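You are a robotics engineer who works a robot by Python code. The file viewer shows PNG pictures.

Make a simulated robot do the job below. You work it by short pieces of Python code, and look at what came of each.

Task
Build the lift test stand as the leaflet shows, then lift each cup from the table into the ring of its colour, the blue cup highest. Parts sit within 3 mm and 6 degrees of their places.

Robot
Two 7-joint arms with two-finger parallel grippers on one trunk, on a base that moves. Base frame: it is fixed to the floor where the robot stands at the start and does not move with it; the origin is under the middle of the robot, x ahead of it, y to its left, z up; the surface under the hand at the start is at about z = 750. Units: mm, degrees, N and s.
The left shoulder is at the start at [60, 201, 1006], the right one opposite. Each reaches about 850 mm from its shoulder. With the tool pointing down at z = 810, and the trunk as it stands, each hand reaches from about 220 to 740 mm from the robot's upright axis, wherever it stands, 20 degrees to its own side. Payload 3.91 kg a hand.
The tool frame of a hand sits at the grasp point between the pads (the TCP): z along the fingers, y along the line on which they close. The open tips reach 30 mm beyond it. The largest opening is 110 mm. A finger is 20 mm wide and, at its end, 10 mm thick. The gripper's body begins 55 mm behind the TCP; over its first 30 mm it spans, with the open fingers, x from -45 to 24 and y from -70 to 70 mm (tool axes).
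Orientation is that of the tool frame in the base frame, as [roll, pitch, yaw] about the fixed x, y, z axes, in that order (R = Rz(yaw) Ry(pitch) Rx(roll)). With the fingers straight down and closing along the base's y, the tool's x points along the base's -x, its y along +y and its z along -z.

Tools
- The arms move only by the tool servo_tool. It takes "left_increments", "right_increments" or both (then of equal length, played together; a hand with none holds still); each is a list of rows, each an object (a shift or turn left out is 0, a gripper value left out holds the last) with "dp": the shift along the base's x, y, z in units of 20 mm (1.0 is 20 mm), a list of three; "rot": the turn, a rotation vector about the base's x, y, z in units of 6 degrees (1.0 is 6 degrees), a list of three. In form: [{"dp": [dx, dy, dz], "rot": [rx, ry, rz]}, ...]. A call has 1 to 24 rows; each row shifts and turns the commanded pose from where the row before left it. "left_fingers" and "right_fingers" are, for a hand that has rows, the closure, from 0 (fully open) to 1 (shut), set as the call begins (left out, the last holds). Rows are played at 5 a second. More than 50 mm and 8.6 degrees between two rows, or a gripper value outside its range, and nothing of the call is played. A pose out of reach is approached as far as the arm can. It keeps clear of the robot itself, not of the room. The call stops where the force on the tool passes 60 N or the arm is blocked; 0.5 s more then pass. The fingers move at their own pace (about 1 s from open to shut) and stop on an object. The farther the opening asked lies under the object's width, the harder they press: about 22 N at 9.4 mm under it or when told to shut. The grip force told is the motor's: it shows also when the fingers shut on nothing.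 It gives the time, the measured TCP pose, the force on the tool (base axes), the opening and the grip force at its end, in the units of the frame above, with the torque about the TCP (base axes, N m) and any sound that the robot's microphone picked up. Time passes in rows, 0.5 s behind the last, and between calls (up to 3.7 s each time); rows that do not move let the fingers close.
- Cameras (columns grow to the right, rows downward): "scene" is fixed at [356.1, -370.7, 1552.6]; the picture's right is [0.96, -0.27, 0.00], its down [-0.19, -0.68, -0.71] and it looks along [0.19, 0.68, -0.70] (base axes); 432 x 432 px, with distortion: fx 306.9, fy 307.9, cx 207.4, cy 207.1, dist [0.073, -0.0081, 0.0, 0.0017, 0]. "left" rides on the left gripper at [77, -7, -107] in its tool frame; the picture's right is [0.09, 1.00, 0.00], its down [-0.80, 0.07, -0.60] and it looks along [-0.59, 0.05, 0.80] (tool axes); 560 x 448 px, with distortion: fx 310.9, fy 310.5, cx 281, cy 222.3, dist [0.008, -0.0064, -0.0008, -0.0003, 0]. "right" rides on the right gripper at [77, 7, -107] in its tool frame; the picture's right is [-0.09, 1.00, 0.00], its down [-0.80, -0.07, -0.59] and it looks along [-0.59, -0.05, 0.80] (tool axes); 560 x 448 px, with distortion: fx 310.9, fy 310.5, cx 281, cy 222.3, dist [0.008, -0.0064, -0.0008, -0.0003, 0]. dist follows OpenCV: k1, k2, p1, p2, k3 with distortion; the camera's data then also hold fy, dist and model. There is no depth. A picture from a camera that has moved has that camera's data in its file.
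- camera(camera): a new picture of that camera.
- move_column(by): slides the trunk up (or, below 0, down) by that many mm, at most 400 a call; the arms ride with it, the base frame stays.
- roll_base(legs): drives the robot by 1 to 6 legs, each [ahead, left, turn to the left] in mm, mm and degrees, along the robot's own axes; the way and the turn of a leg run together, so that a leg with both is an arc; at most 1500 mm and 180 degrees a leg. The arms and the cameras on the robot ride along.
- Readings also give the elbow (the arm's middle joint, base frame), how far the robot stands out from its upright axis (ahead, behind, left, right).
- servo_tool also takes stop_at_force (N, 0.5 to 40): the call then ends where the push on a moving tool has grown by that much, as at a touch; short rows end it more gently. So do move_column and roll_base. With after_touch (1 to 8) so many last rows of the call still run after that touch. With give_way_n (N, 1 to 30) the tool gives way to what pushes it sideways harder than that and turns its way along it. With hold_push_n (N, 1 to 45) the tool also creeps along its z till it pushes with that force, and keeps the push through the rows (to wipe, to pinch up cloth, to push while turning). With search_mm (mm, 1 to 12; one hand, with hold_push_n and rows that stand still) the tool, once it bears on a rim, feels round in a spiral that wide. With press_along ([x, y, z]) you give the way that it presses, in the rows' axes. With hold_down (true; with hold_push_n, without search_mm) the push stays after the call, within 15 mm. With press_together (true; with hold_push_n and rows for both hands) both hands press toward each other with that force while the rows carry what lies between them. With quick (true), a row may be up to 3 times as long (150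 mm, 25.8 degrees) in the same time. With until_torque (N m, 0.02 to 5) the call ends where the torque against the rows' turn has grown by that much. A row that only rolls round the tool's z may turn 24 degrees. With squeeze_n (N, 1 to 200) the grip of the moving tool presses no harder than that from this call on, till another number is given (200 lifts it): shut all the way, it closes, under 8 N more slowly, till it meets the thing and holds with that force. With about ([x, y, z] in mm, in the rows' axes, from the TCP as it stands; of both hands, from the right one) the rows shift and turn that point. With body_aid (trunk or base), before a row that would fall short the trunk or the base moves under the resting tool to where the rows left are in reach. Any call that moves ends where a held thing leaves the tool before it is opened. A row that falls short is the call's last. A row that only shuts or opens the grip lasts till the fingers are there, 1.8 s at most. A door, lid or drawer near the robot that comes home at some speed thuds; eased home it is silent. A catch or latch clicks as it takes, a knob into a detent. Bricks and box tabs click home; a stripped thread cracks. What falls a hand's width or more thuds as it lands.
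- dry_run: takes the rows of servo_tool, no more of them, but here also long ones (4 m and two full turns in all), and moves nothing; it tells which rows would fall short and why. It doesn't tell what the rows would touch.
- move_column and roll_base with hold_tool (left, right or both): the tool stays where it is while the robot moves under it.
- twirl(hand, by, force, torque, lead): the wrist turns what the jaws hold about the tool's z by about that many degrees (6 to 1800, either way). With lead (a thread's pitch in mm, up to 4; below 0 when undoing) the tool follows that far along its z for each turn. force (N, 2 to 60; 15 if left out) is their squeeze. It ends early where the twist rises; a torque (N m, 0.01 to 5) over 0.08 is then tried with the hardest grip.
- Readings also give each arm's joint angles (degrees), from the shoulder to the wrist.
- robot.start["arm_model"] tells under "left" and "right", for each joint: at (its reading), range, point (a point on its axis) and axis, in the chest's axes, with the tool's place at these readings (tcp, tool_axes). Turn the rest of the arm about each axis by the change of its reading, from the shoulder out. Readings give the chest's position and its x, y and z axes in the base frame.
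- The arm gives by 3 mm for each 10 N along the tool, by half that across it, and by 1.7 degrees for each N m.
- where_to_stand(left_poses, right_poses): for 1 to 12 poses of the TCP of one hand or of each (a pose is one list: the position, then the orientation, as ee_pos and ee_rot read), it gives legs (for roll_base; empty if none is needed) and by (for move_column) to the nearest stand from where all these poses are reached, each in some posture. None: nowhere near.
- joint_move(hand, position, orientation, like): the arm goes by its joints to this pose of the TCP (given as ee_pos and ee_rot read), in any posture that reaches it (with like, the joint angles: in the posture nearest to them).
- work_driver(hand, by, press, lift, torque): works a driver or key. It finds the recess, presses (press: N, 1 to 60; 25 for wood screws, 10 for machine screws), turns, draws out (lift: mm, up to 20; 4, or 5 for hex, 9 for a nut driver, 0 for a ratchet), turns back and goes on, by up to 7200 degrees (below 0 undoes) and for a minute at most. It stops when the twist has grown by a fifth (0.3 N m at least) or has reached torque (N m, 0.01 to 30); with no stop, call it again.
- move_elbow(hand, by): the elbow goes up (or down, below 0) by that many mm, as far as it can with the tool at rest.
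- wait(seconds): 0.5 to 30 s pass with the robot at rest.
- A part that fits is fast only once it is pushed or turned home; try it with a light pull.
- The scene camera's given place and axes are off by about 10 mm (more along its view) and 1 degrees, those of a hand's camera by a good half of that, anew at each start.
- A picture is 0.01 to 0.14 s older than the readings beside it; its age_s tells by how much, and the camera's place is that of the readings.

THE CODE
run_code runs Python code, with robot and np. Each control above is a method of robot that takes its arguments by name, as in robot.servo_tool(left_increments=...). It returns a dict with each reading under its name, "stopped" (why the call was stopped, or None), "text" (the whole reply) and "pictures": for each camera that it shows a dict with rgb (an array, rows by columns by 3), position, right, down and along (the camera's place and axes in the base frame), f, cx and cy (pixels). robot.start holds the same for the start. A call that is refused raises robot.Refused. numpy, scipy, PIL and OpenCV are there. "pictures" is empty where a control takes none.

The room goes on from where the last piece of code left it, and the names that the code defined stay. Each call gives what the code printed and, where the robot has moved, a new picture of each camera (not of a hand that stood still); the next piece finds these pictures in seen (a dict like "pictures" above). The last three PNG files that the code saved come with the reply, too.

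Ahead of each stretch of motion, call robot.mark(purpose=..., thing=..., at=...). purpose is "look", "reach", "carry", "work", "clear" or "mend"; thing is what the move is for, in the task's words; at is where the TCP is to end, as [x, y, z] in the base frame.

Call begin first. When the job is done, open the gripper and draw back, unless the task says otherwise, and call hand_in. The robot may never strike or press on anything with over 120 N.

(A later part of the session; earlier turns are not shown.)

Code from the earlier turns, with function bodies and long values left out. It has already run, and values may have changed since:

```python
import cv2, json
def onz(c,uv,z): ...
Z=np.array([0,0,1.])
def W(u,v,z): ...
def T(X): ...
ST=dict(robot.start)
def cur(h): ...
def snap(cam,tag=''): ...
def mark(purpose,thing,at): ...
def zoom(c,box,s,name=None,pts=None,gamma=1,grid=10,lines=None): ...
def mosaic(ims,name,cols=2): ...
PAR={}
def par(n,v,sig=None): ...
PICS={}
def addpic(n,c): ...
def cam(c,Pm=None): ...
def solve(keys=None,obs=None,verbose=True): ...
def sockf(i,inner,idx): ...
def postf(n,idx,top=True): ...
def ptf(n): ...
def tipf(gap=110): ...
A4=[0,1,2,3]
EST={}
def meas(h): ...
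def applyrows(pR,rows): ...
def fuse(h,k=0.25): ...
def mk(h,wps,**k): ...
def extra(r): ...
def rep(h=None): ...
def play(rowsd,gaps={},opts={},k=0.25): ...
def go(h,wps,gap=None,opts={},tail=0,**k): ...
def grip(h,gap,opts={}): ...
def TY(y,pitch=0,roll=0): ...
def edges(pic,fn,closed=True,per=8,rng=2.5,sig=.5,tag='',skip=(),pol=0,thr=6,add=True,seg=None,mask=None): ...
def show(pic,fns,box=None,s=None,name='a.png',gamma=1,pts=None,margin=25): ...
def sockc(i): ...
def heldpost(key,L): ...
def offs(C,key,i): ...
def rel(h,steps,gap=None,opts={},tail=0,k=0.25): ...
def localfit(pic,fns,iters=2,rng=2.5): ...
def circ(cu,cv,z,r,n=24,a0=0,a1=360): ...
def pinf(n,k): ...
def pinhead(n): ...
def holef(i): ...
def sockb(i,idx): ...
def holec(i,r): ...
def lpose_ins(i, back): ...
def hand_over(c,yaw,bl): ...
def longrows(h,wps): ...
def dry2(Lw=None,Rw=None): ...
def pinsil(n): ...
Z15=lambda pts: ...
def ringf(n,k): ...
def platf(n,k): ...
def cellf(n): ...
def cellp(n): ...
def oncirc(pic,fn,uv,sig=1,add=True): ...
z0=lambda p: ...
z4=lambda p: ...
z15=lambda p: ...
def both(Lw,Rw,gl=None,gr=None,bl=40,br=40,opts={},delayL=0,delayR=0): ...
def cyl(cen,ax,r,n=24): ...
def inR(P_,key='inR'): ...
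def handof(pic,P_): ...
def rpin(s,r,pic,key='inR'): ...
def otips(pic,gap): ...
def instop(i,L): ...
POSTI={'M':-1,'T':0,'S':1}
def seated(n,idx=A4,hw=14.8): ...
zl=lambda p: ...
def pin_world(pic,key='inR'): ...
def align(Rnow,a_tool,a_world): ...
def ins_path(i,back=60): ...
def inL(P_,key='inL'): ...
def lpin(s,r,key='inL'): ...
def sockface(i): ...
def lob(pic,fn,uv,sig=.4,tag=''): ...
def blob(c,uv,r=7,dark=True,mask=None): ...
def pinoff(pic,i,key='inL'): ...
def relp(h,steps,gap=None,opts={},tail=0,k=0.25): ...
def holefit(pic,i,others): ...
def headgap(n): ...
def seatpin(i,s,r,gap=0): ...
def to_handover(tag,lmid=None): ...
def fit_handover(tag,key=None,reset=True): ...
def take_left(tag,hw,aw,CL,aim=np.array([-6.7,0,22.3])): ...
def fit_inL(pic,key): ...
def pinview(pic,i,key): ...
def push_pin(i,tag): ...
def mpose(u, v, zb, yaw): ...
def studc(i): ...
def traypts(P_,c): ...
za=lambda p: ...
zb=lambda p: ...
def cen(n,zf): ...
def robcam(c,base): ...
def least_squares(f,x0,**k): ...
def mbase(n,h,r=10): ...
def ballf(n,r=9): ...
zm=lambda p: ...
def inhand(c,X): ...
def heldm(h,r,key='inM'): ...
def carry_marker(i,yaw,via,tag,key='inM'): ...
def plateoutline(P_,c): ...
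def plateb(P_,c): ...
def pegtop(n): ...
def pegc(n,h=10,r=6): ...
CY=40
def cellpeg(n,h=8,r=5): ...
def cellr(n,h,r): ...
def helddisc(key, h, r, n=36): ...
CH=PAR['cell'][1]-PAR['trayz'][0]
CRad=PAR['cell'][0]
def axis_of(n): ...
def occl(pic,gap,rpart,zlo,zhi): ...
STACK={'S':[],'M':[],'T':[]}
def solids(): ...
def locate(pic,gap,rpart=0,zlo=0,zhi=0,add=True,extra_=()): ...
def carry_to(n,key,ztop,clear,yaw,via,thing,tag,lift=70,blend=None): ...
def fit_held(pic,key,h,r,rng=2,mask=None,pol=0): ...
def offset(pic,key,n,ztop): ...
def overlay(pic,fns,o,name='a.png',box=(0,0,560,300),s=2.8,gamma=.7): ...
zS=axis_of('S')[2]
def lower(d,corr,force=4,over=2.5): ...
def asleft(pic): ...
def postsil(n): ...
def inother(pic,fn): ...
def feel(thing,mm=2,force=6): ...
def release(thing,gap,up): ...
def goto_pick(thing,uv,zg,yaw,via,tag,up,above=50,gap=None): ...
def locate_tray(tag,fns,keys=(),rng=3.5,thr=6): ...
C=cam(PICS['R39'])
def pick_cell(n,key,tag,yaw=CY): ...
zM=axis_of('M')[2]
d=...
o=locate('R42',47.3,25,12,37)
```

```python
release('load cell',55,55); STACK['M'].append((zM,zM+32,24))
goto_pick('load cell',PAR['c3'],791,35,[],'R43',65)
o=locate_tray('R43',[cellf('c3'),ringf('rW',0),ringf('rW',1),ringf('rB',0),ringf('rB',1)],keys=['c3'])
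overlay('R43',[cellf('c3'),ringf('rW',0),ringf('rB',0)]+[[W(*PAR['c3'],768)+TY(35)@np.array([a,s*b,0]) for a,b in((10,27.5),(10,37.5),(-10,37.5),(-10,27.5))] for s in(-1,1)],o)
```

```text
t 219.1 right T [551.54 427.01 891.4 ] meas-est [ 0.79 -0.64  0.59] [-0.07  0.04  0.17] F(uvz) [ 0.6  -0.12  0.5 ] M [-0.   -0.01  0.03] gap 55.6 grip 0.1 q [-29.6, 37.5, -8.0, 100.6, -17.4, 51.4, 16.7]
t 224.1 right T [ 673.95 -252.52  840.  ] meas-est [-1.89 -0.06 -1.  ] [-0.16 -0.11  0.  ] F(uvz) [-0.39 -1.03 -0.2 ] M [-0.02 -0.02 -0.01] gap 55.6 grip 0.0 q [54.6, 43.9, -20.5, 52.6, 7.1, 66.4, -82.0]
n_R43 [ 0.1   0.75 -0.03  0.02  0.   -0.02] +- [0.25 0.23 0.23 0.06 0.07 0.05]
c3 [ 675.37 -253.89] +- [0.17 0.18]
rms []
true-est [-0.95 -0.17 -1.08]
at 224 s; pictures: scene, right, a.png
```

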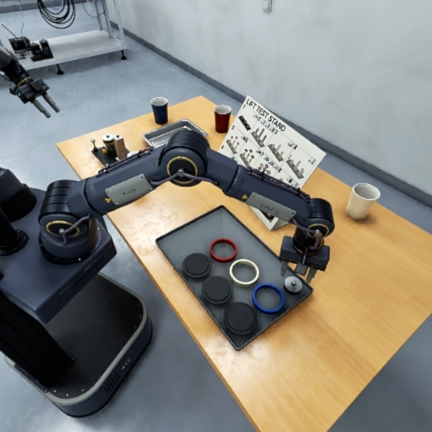

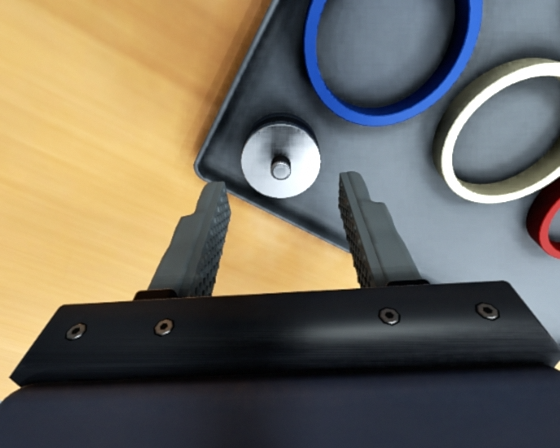

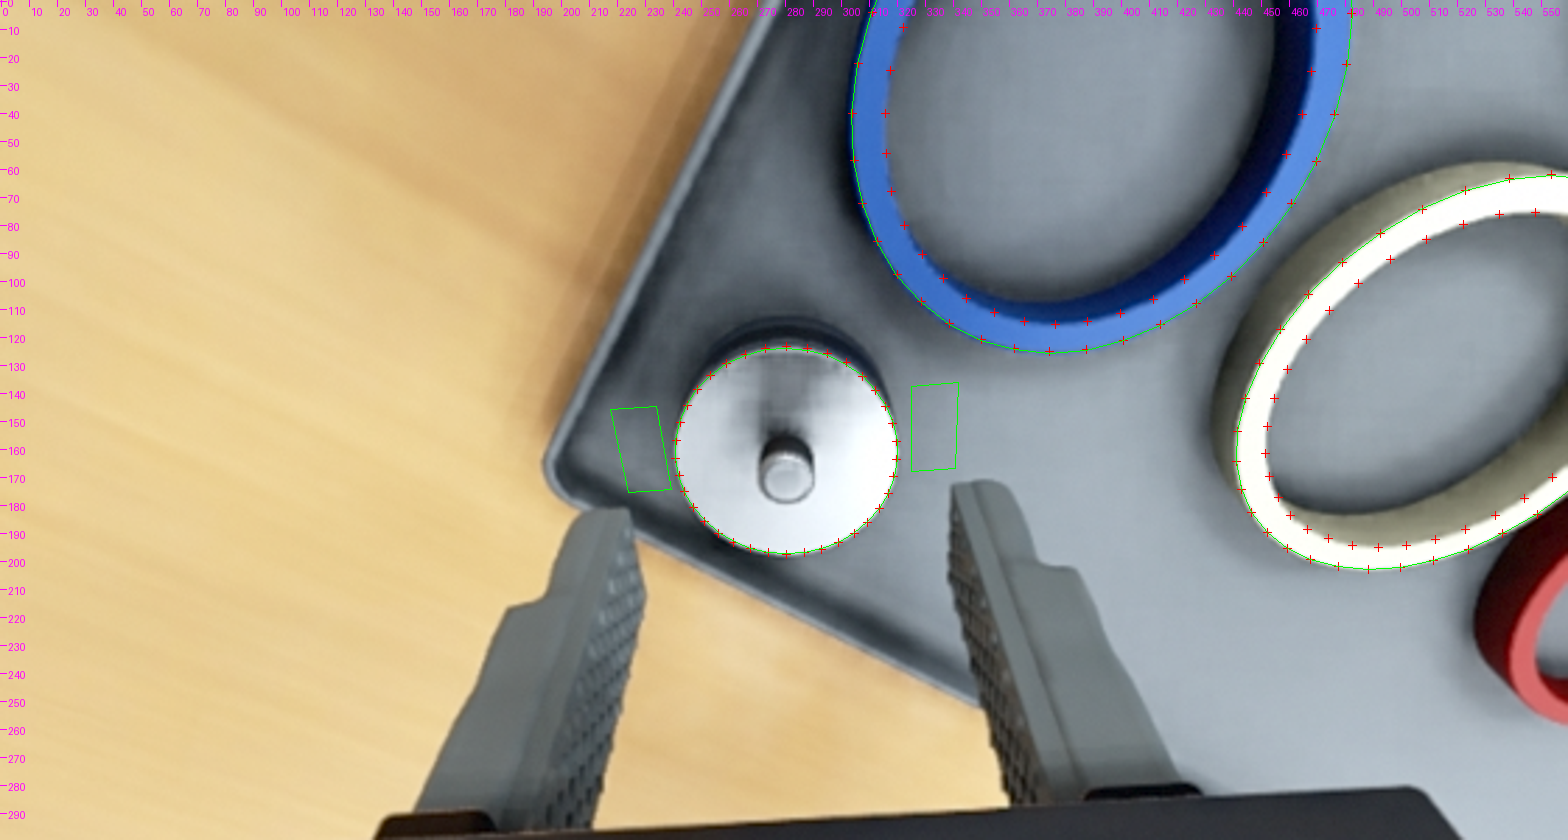

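```python
zT=axis_of('T')[2]
if pick_cell('c3','k3','R44',35):
    carry_to('T','k3',zT,14,35,[(W(600,250,975),TY(35))],'load cell','R45',lift=70)
    o=locate('R45',47.3,25,12,37); fit_held('R45','k3',CH,CRad,mask=lambda q:abs(q[0]-282)<42); d=offset('R45','k3','T',zT)
    def celltop(n): return lambda P_,c:circ(*axis_of(n)[:2],axis_of(n)[2]+CH,CRad,36)
    overlay('R45',[helddisc('k3',CH,CRad),helddisc('k3',CH+9,5.3),sockf(0,0,A4),seated('T'),celltop('S'),celltop('M')],o)
```

```text
t 225.3 right T [ 675.14 -253.62  791.8 ] meas-est [-0.23  0.27  0.8 ] [ 0.08  0.06 -0.1 ] F(uvz) [ 0.2   0.25 -0.3 ] M [ 0.01 -0.01 -0.01] gap 55.6 grip 0.2 q [56.1, 48.8, -19.6, 52.2, 7.8, 62.1, -82.3]
t 226.4 right T [ 675.64 -253.7   791.8 ] meas-est [0.33 0.12 0.6 ] [ 0.14  0.1  -0.07] F(uvz) [0.43 0.58 1.1 ] M [-0.01  0.01  0.  ] gap 47.4 grip 21.5 q [56.1, 48.9, -19.6, 51.9, 7.8, 62.3, -82.3]
k3 [ 0.16 -0.18 36.12  0.21 -0.09] +- [0.34 0.17 0.38 0.34 0.28]
rms []
t 232.2 right T [545.99 542.74 947.7 ] meas-est [-1.4   0.71  1.89] [-0.03  0.22 -0.1 ] F(uvz) [ 0.98 -0.8  -1.5 ] M [-0.01  0.   -0.02] gap 47.4 grip 22.4 q [-37.4, 47.6, -5.1, 76.8, -13.7, 67.6, 27.3]
n_R45 [-0.13 -0.   -1.09 -0.05  0.03  0.  ] +- [0.36 0.35 0.34 0.07 0.07 0.06]
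rms []
[('plate1', 5), ('plate2', 9), ('sockM', 12), ('sockT', 17), ('sockS', 9)]
k3 [ 0.1   0.09 36.25  0.02  0.31] +- [0.33 0.17 0.38 0.33 0.31]
rms []
to go [  1.17  -0.14 -14.32] hand true-est [-0.55 -0.25 -0.03]
at 232 s; pictures: scene, right, a.png
```

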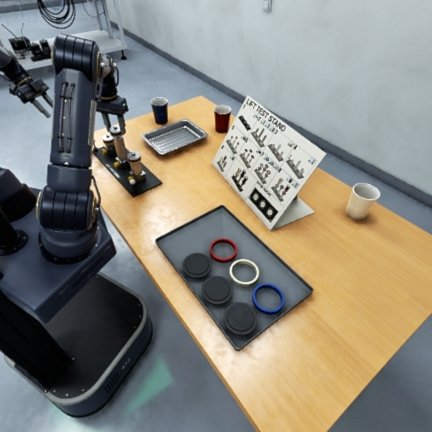

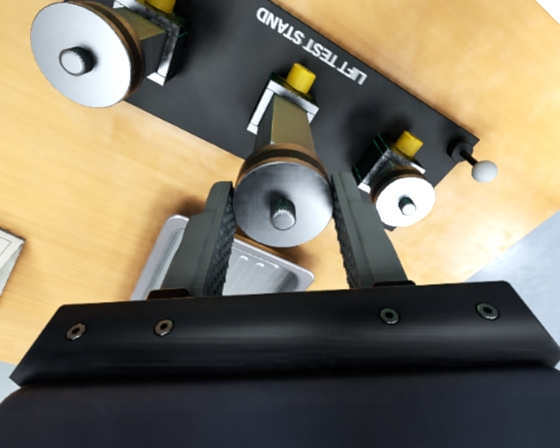

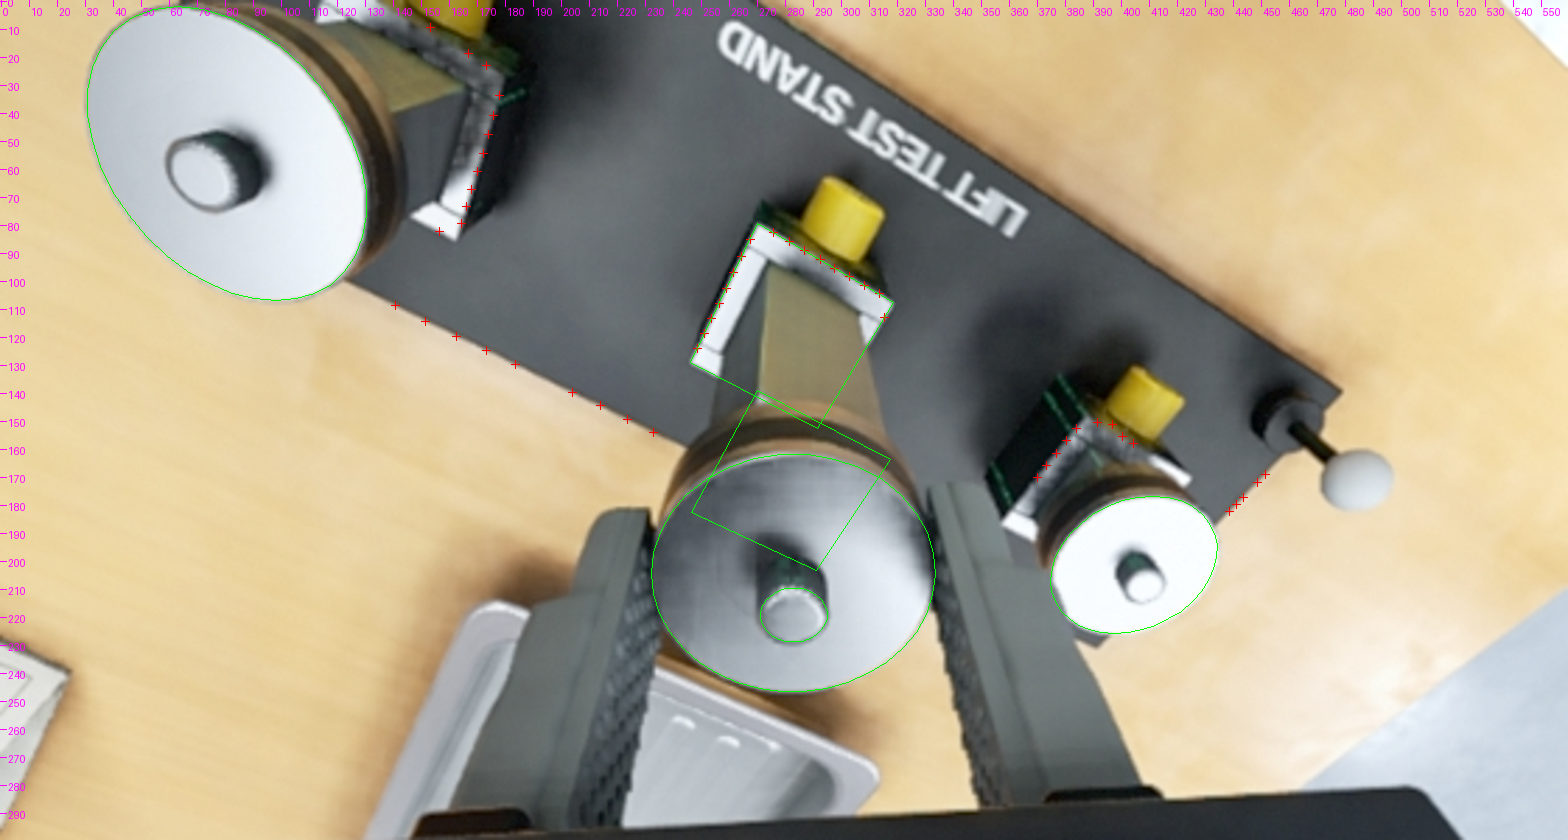

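```python
mark('carry','load cell',EST['right'][0]+W(*d))
left_=lower(d,(0.6,-0.1),force=9,over=1.0)
addpic('R46',snap('right'))
o=locate('R46',47.3,25,12,37,extra_=[(celltop('S'),['Sstack0','Spost','Ssock']),(celltop('M'),['Mstack0','Mpost','Msock'])]); d2=offset('R46','k3','T',zT)
mosaic([show('R22',[platf('f1',0),platf('f1',1),lambda P_,c:circ(*P_['f1'],P_['plat'][1]-6,43.4),lambda P_,c:circ(*P_['f1'],754.7,43.4)],box=(430,120,560,260),s=6,gamma=.5,name=None),zoom(PICS['R22'],(430,120,560,260),6,gamma=.5),show('L3',[platf('f1',0),lambda P_,c:circ(*P_['f1'],754.7,43.4)],box=(45,-10,175,90),s=6,gamma=.45,name=None),zoom(PICS['L3'],(45,-10,175,90),6,gamma=.45)],'a.png')
```

```text
t 233.8 right T [548.1  543.23 932.8 ] meas-est [0.46 1.12 1.83] [0.06 0.22 0.02] F(uvz) [-1.46  0.66  3.1 ] M [-0.06  0.06  0.  ] gap 47.4 grip 21.6 q [-36.9, 48.7, -5.2, 77.7, -13.8, 65.5, 27.2]
went down 14.9 of 14.3
n_R46 [-0.49 -1.16 -0.43  0.02 -0.04 -0.07] +- [0.24 0.26 0.16 0.05 0.05 0.04]
rms []
[('plate1', 5), ('plate2', 9), ('sockM', 13), ('sockT', 18), ('sockS', 7), ('x', 20), ('x', 33)]
to go [ 0.33  0.22 -0.48] hand true-est [-0.4  -0.82  0.99]
at 234 s; pictures: scene, right, a.png
```

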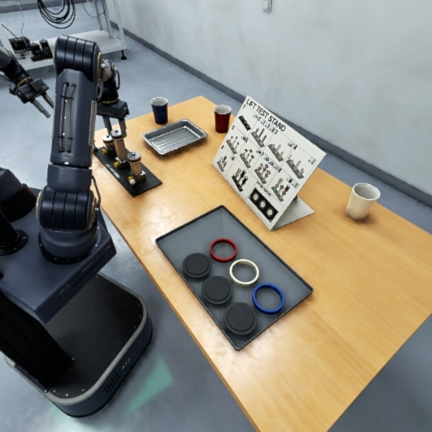

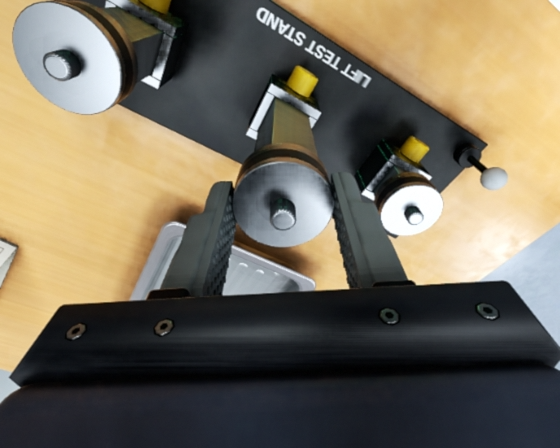

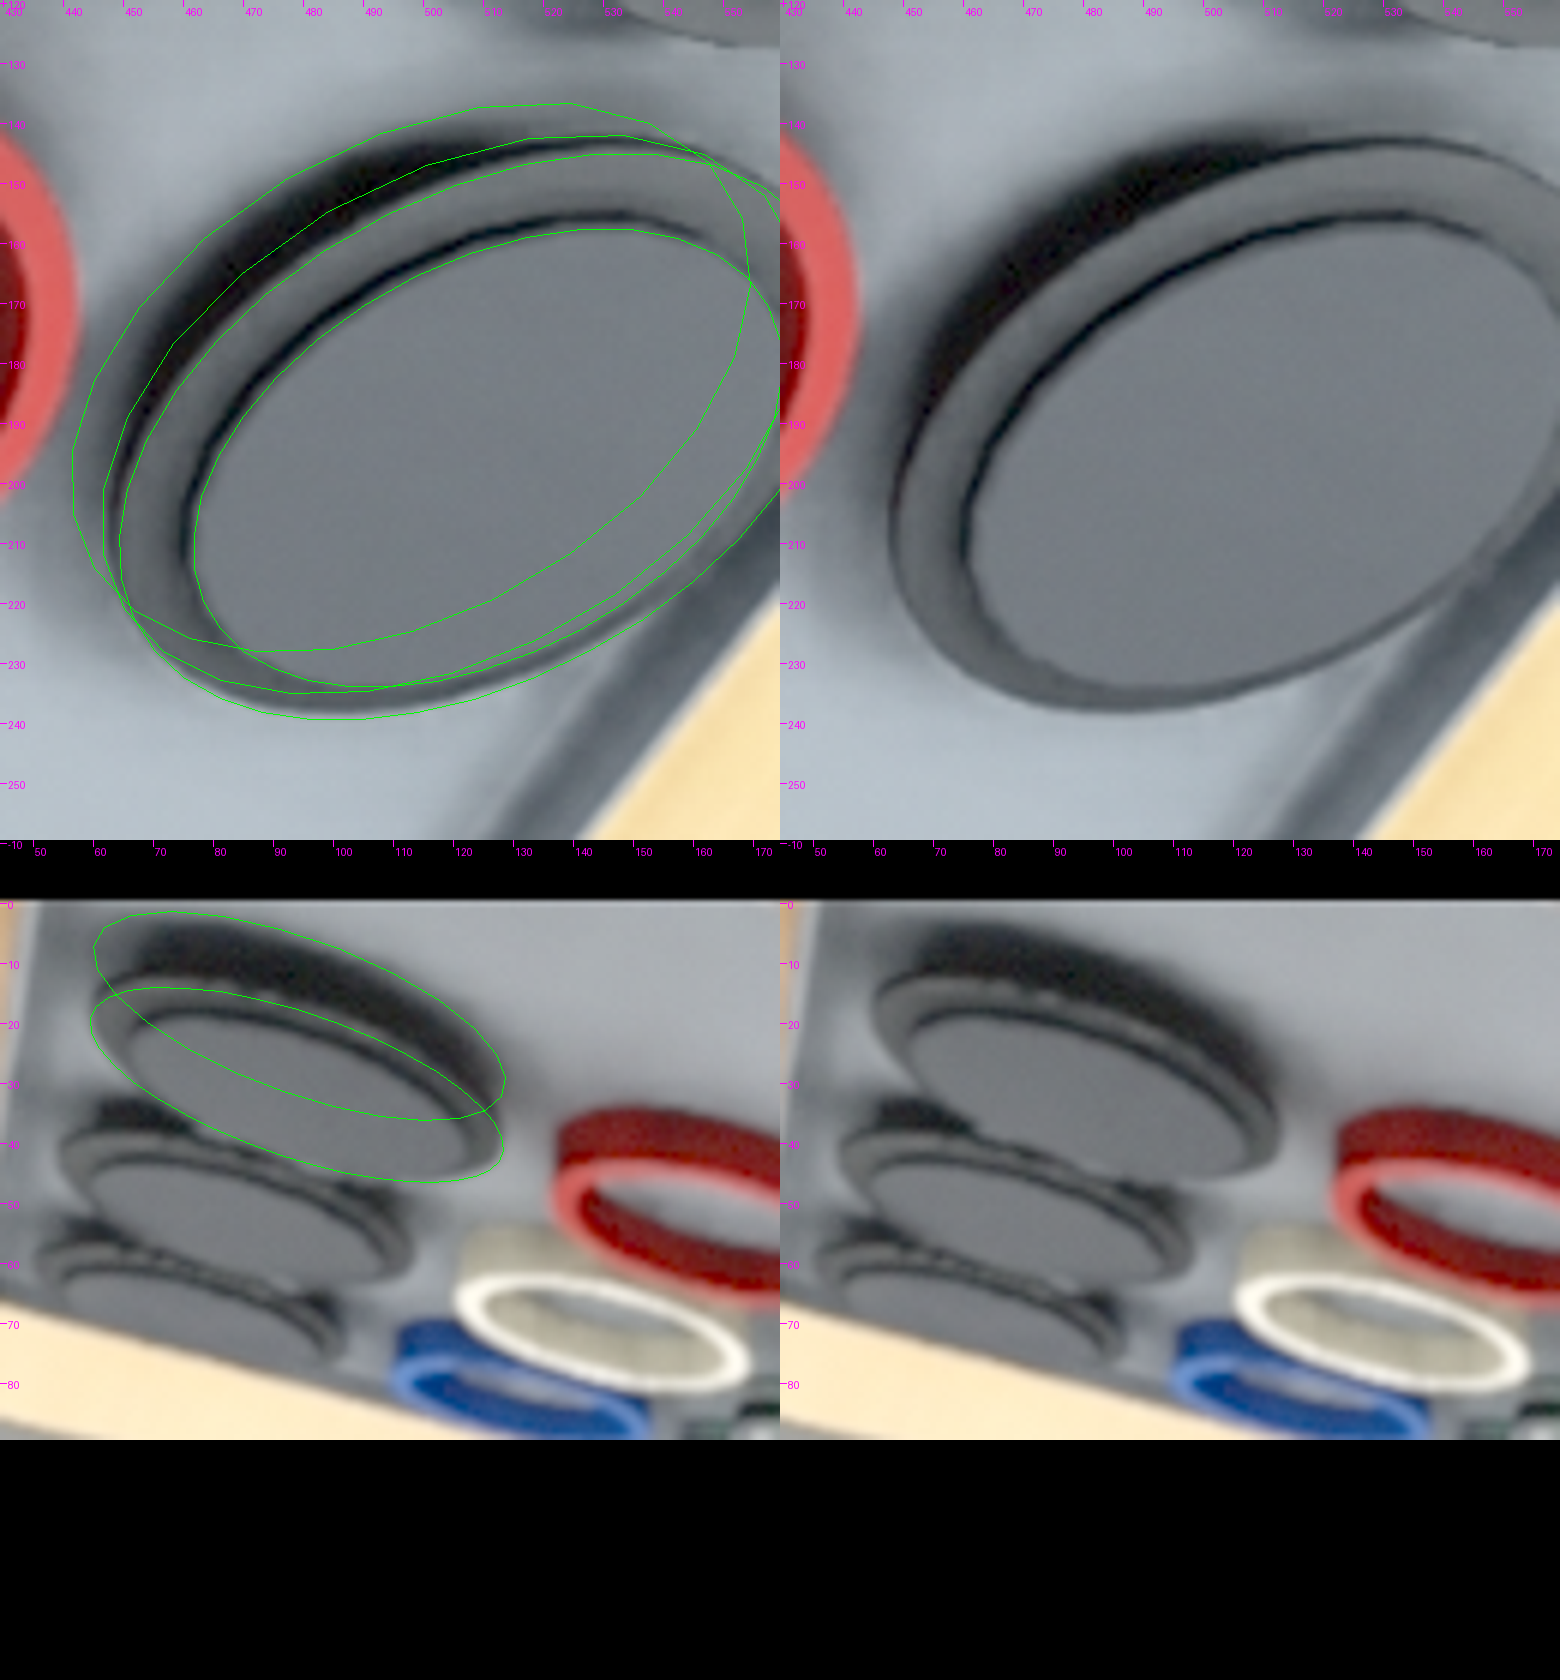

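```python
release('load cell',97,55); STACK['T'].append((zT,zT+32,24))
goto_pick('cup plate',PAR['f1'],790,35,[(W(525,300,985),TY(35))],'R47',55,above=55)
o=locate_tray('R47',[platf('f1',1),platf('f2',1),ringf('rW',0),ringf('rW',1),ringf('rR',0),ringf('rR',1)],keys=[],thr=4)
def fingerprint(uv,yaw,gap,z=768): return [[W(uv[0],uv[1],z)+TY(yaw)@np.array([a,s*b,0]) for a,b in((10,gap/2),(10,gap/2+10),(-10,gap/2+10),(-10,gap/2))] for s in(-1,1)]
overlay('R47',[platf('f1',0),platf('f1',1),platf('f2',0),ringf('rR',0)]+fingerprint(PAR['f1'],35,97),o,gamma=.6)
```

```text
t 235.2 right T [548.39 543.44 932.4 ] meas-est [0.64 1.05 0.98] [-0.12  0.05 -0.08] F(uvz) [-0.61 -0.2   0.6 ] M [ 0.02 -0.01  0.02] gap 96.6 grip 0.1 q [-37.0, 48.9, -5.3, 77.4, -13.8, 65.8, 27.3]
t 239.8 right T [497.67 -37.22 842.8 ] meas-est [-1.02 -0.62 -2.2 ] [-0.05 -0.28  0.1 ] F(uvz) [ 0.1  -1.43  1.2 ] M [-0.02 -0.02  0.01] gap 96.6 grip 0.1 q [15.1, 10.6, -45.6, 123.1, -4.7, 32.1, -68.5]
n_R47 [-0.32  0.38 -0.1  -0.16 -0.03 -0.02] +- [0.19 0.32 0.2  0.08 0.06 0.04]
rms []
true-est [-1.29 -0.96 -1.8 ]
at 240 s; pictures: scene, right, a.png
```

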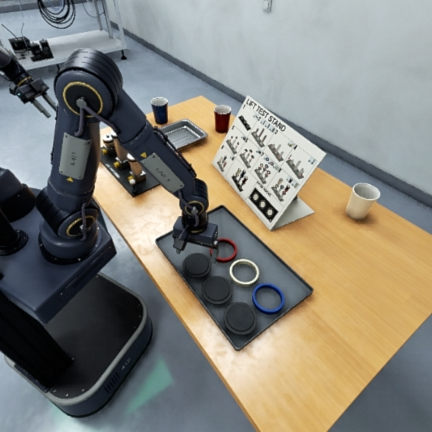

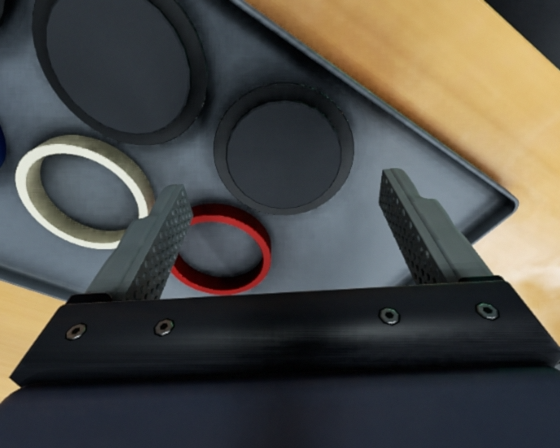

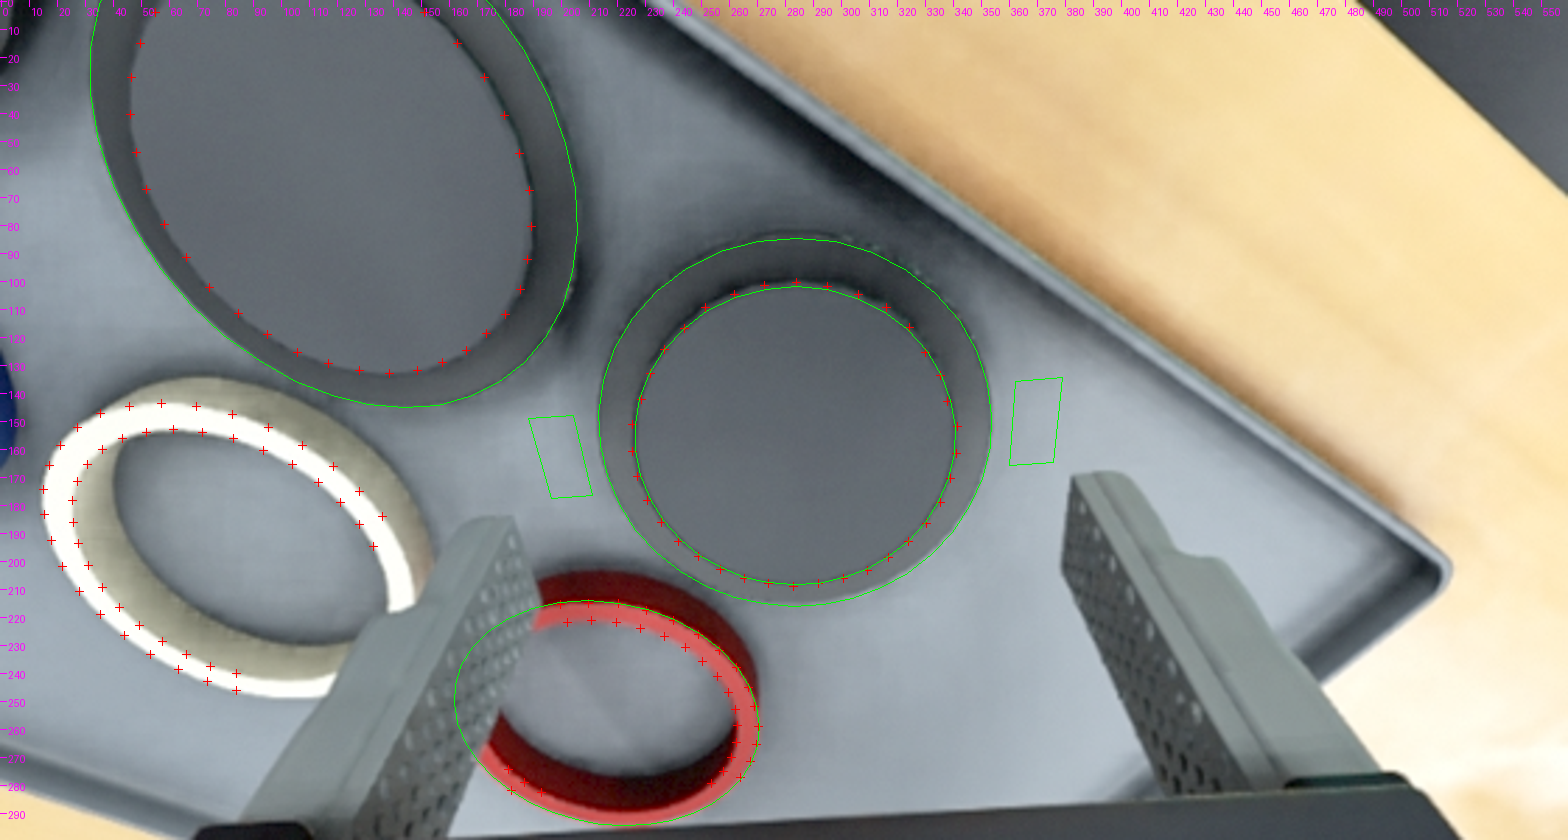

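```python
PH=PAR['plat'][3]-PAR['trayz'][0]; PRad=PAR['plat'][2]; print(PH,PRad)
def pick_plat(n,key,tag,yaw):
    u,v=PAR[n]; mark('reach','cup plate',W(u,v,789.5))
    go('right',[(W(u,v,789.5),TY(yaw))],v=25); grip('right',0); addpic(tag,snap('right'))
    par(key,list(inhand(PICS[tag],W(u,v,PAR['trayz'][0]))*[1,0,1])+[0,0],np.array([1.5,.3,.4,.4,.3]))
    fit_held(tag,key,PH,PRad,rng=3)
    return 84<ST['right_finger_gap']<89
CT=CH+0.6
def platview(pic,key,n,o): overlay(pic,[helddisc(key,PH,PRad),helddisc(key,15.3,43.5),sockf(POSTI[n],0,A4),celltop(n)],o,gamma=.6)
def others(n): return [(celltop(m),[m+'stack0',m+'post',m+'sock']) for m in 'SMT' if m!=n and len(STACK[m])==1]
if pick_plat('f1','g1','R48',35):
    carry_to('S','g1',zS+CT,14,CY,[(W(520,250,990),TY(CY)),(W(546,650,990),TY(CY))],'cup plate','R49',lift=70,blend=[35,60,35,15])
    o=locate('R49',86,45,15,36,extra_=others('S')); fit_held('R49','g1',PH,PRad); d=offset('R49','g1','S',zS+CT); platview('R49','g1','S',o)
    addpic('L26',snap('left'));asleft('L26')
    show('L26',[inother('R49',helddisc('g1',15.3,43.5)),inother('R49',helddisc('g1',0,15)),celltop('S')],box=(230,180,330,260),s=10,gamma=.7,name='b.png')
```

```text
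18.92821881503164 35.092951268200885
t 241.3 right T [498.01 -36.6  789.  ] meas-est [-0.68 -0.   -0.5 ] [-0.05 -0.28  0.1 ] F(uvz) [ 0.62 -1.2   1.  ] M [ 0.01 -0.    0.02] gap 96.6 grip 0.2 q [26.9, 20.8, -36.7, 123.6, 6.7, 21.9, -78.7]
t 242.5 right T [498.53 -36.37 788.8 ] meas-est [ 0.01  0.23 -0.58] [-0.18  0.18  0.08] F(uvz) [-0.78  0.19  1.6 ] M [-0.01 -0.01  0.02] gap 87.0 grip 22.3 q [26.7, 20.9, -36.9, 123.5, 6.5, 22.0, -78.4]
g1 [ 0.15  0.23 33.96 -0.4  -0.1 ] +- [0.26 0.12 0.28 0.42 0.27]
rms []
t 248.0 right T [545.18 655.72 887.6 ] meas-est [-0.27 -0.94  0.35] [ 0.28 -0.03 -0.3 ] F(uvz) [ 0.7   0.16 -0.9 ] M [-0.01  0.03  0.  ] gap 87.0 grip 22.1 q [-41.1, 69.5, -6.4, 51.2, -10.1, 72.0, 24.8]
n_R49 [ 0.23 -0.64 -0.06 -0.03 -0.01 -0.01] +- [0.41 0.4  0.34 0.07 0.07 0.08]
rms []
[('plate1', 2), ('plate2', 6), ('sockT', 2)]
g1 [-0.    0.37 34.   -0.36 -0.17] +- [0.24 0.11 0.26 0.36 0.28]
rms []
to go [  0.89   1.54 -13.2 ] hand true-est [-0.85 -1.6  -0.84]
at 248 s; pictures: scene, right, a.png, b.png
```

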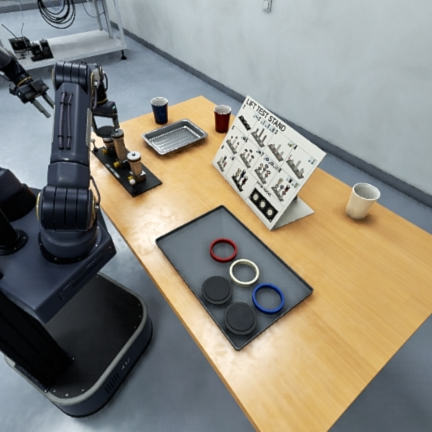

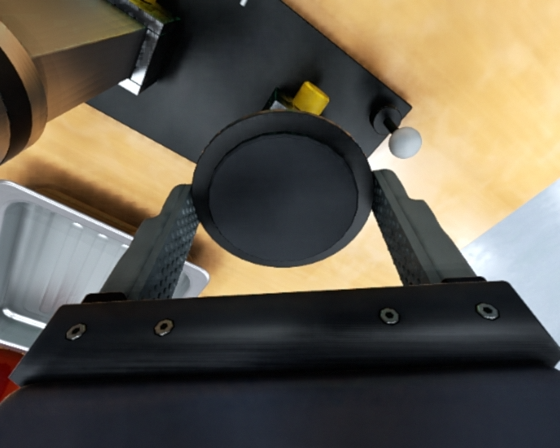

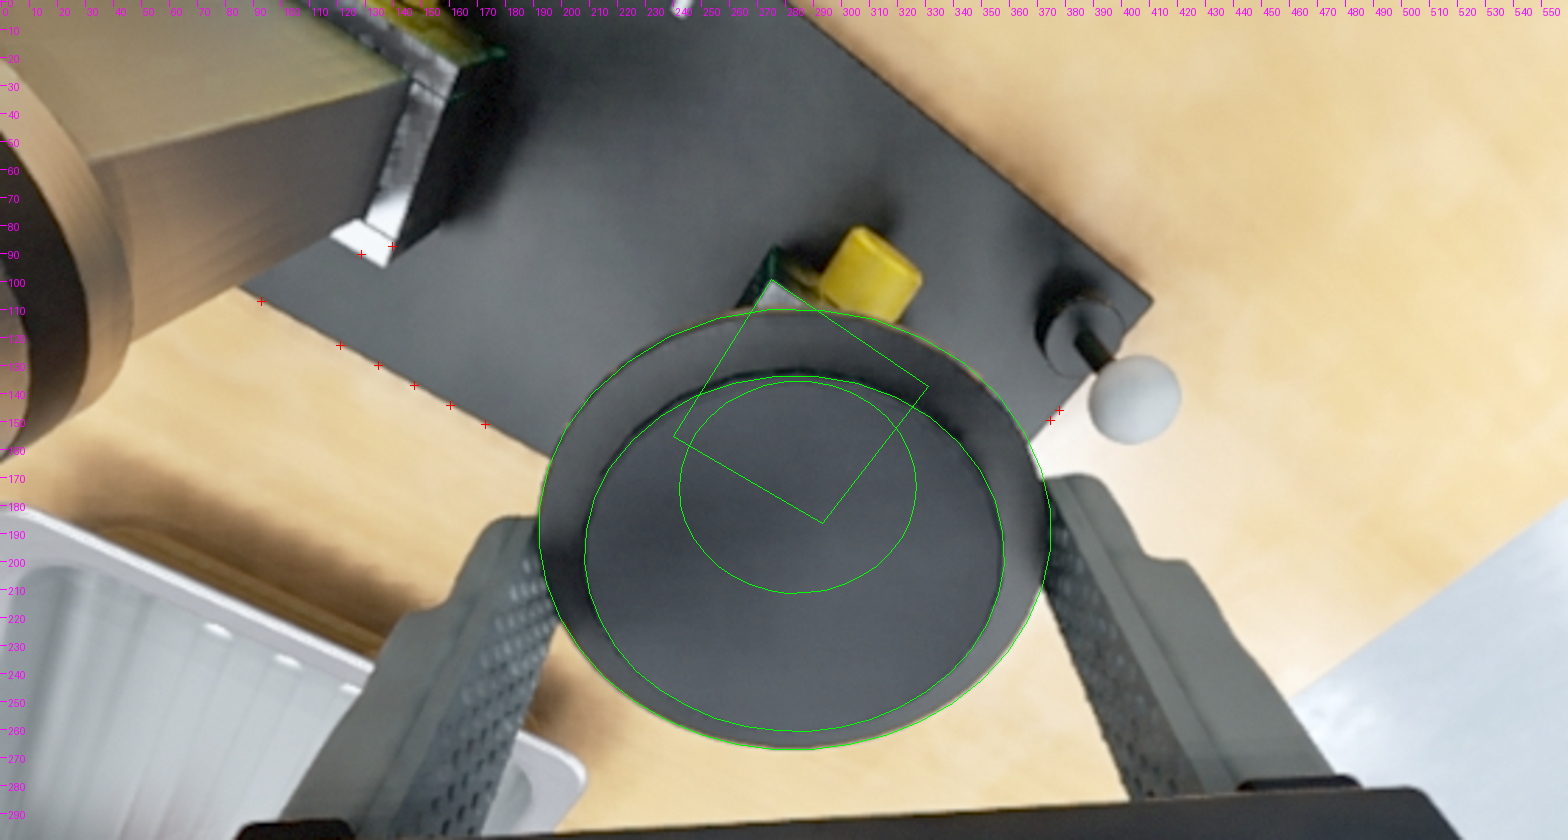

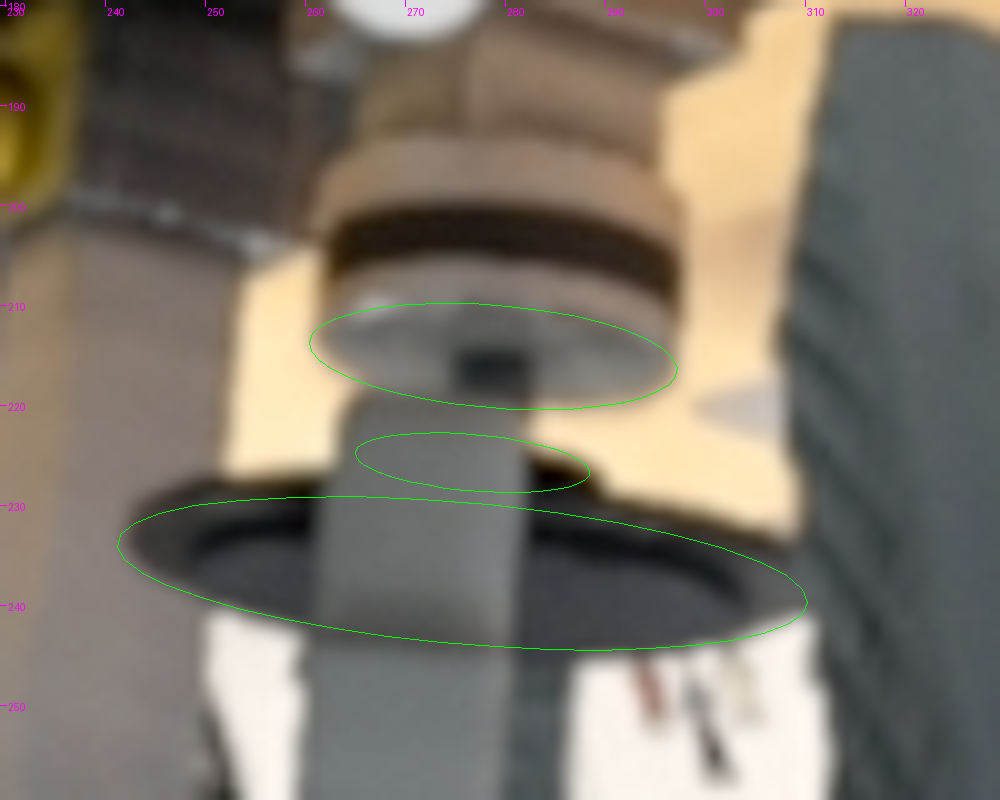

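```python
mark('carry','cup plate',EST['right'][0]+W(*d))
left_=lower(d,(0.5,1.1),force=8,over=1.0)
addpic('R50',snap('right'))
o=locate('R50',86,45,15,36); fit_held('R50','g1',PH,PRad); d2=offset('R50','g1','S',zS+CT)
addpic('L27',snap('left'));asleft('L27')
show('L27',[inother('R50',helddisc('g1',15.3,43.5)),inother('R50',helddisc('g1',0,15)),celltop('S')],box=(230,180,330,260),s=10,gamma=.7,name='b.png')
```

```text
t 249.7 right T [545.84 658.04 873.4 ] meas-est [-0.04  0.51  0.26] [ 0.15  0.06 -0.22] F(uvz) [-1.34  0.4  -1.3 ] M [-0.   -0.01  0.  ] gap 87.0 grip 22.1 q [-40.8, 70.9, -6.4, 51.0, -10.2, 70.8, 24.8]
went down 14.2 of 13.2
n_R50 [ 0.28 -1.11  0.37 -0.01 -0.01 -0.01] +- [0.4  0.33 0.3  0.08 0.08 0.08]
rms []
[('plate1', 3), ('sockT', 7)]
g1 [-0.22  0.43 34.18 -0.3   0.03] +- [0.24 0.11 0.26 0.34 0.27]
rms []
to go [-0.21 -0.3   0.4 ] hand true-est [-0.36 -1.14 -0.13]
at 250 s; pictures: scene, right, b.png
```

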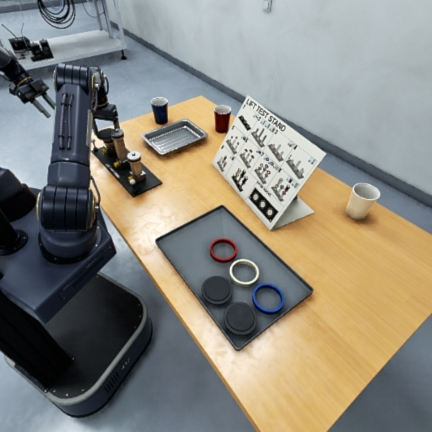

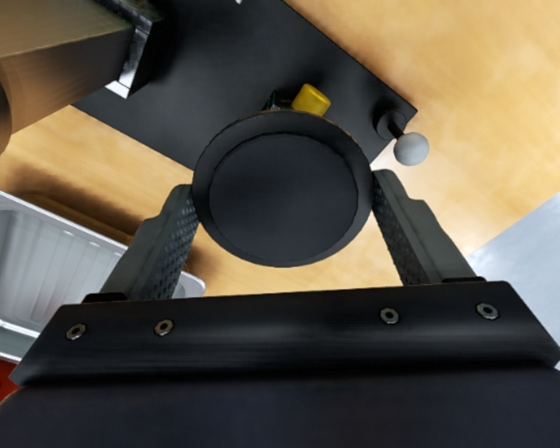

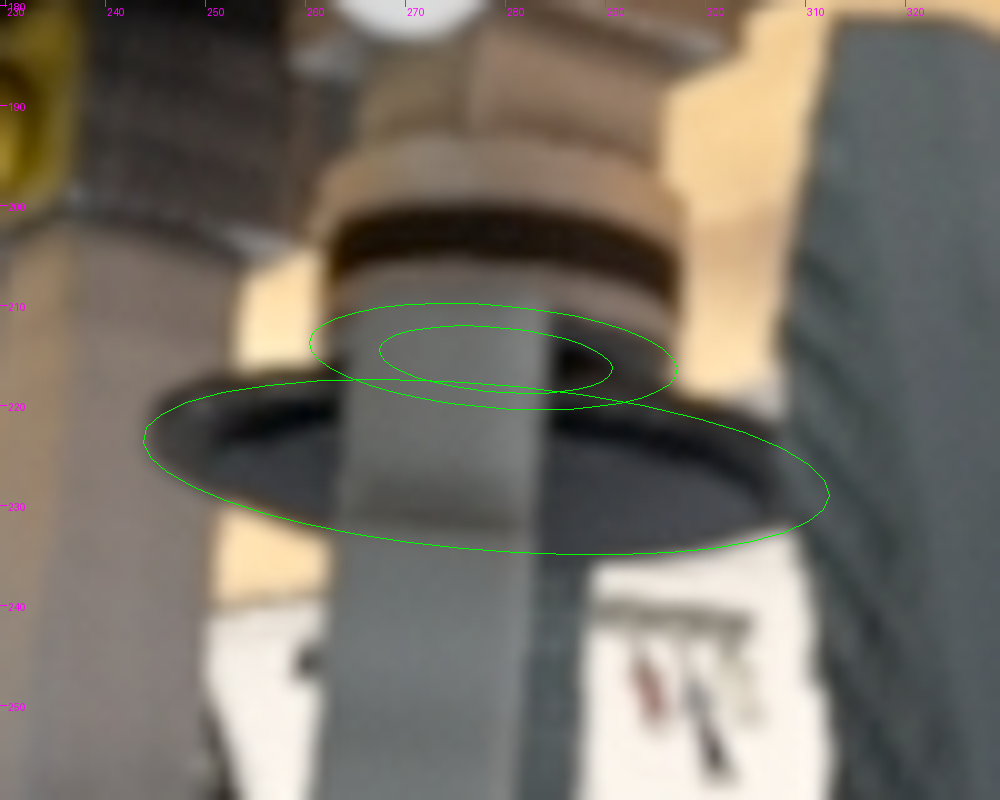

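```python
mark('carry','cup plate',EST['right'][0]-Z*1)
z0_=cur('right')[0][2]; rel('right',[(0,0,-.8),(0,0,-.7)],opts={'stop_at_force':7}); print(z0_-cur('right')[0][2])
if ST['stopped'] or ST['right_force'][2]>1:
    release('cup plate',96,110); STACK['S'].append((zS+CT,zS+CT+PH,44))
    goto_pick('cup plate',PAR['f2'],790,35,[(W(540,500,990),TY(CY)),(W(520,250,975),TY(35))],'R51',118,above=55)
    o=locate_tray('R51',[platf('f2',1),platf('f3',1),ringf('rW',0),ringf('rW',1),ringf('rB',0),ringf('rB',1)],keys=[],thr=4)
    overlay('R51',[platf('f2',0),platf('f2',1),platf('f3',0),ringf('rW',0)]+fingerprint(PAR['f2'],35,96),o,gamma=.6)
    addpic('L28',snap('left'));asleft('L28')
    def stackc(n,h,r): return lambda P_,c:circ(*axis_of(n)[:2],axis_of(n)[2]+h,r,36)
    show('L28',[stackc('S',CT+15.3,43.5),stackc('S',CT+PH,35),celltop('T')],box=(215,180,330,295),s=8,gamma=.7,name='b.png')
```

```text
t 250.3 right T [545.93 658.01 873.4 ] meas-est [0.06 0.35 1.7 ] [-0.03  0.06 -0.07] F(uvz) [-1.3  -0.04  1.5 ] M [-0.    0.08 -0.04] gap 87.0 grip 21.7 q [-40.8, 71.0, -6.4, 50.9, -10.1, 70.8, 24.8]
0.0
t 251.1 right T [545.48 658.5  871.9 ] meas-est [-0.41  0.75 -0.23] [-0.09  0.12  0.05] F(uvz) [-0.84  0.32  0.5 ] M [ 0.02 -0.04 -0.02] gap 96.2 grip 0.2 q [-40.7, 71.2, -6.3, 50.7, -10.2, 70.8, 24.5]
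t 257.0 right T [ 496.25 -136.31  845.6 ] meas-est [-0.05 -0.28  0.6 ] [-0.08 -0.06  0.3 ] F(uvz) [-0.91  0.13  0.1 ] M [0.   0.01 0.01] gap 96.2 grip 0.1 q [25.1, 20.0, -54.7, 108.8, 17.4, 40.6, -99.9]
n_R51 [-0.17 -0.58  0.27 -0.07  0.01 -0.09] +- [0.19 0.27 0.2  0.07 0.06 0.04]
rms []
true-est [-0.39 -1.45  0.21]
at 257 s; pictures: scene, right, a.png, b.png
```

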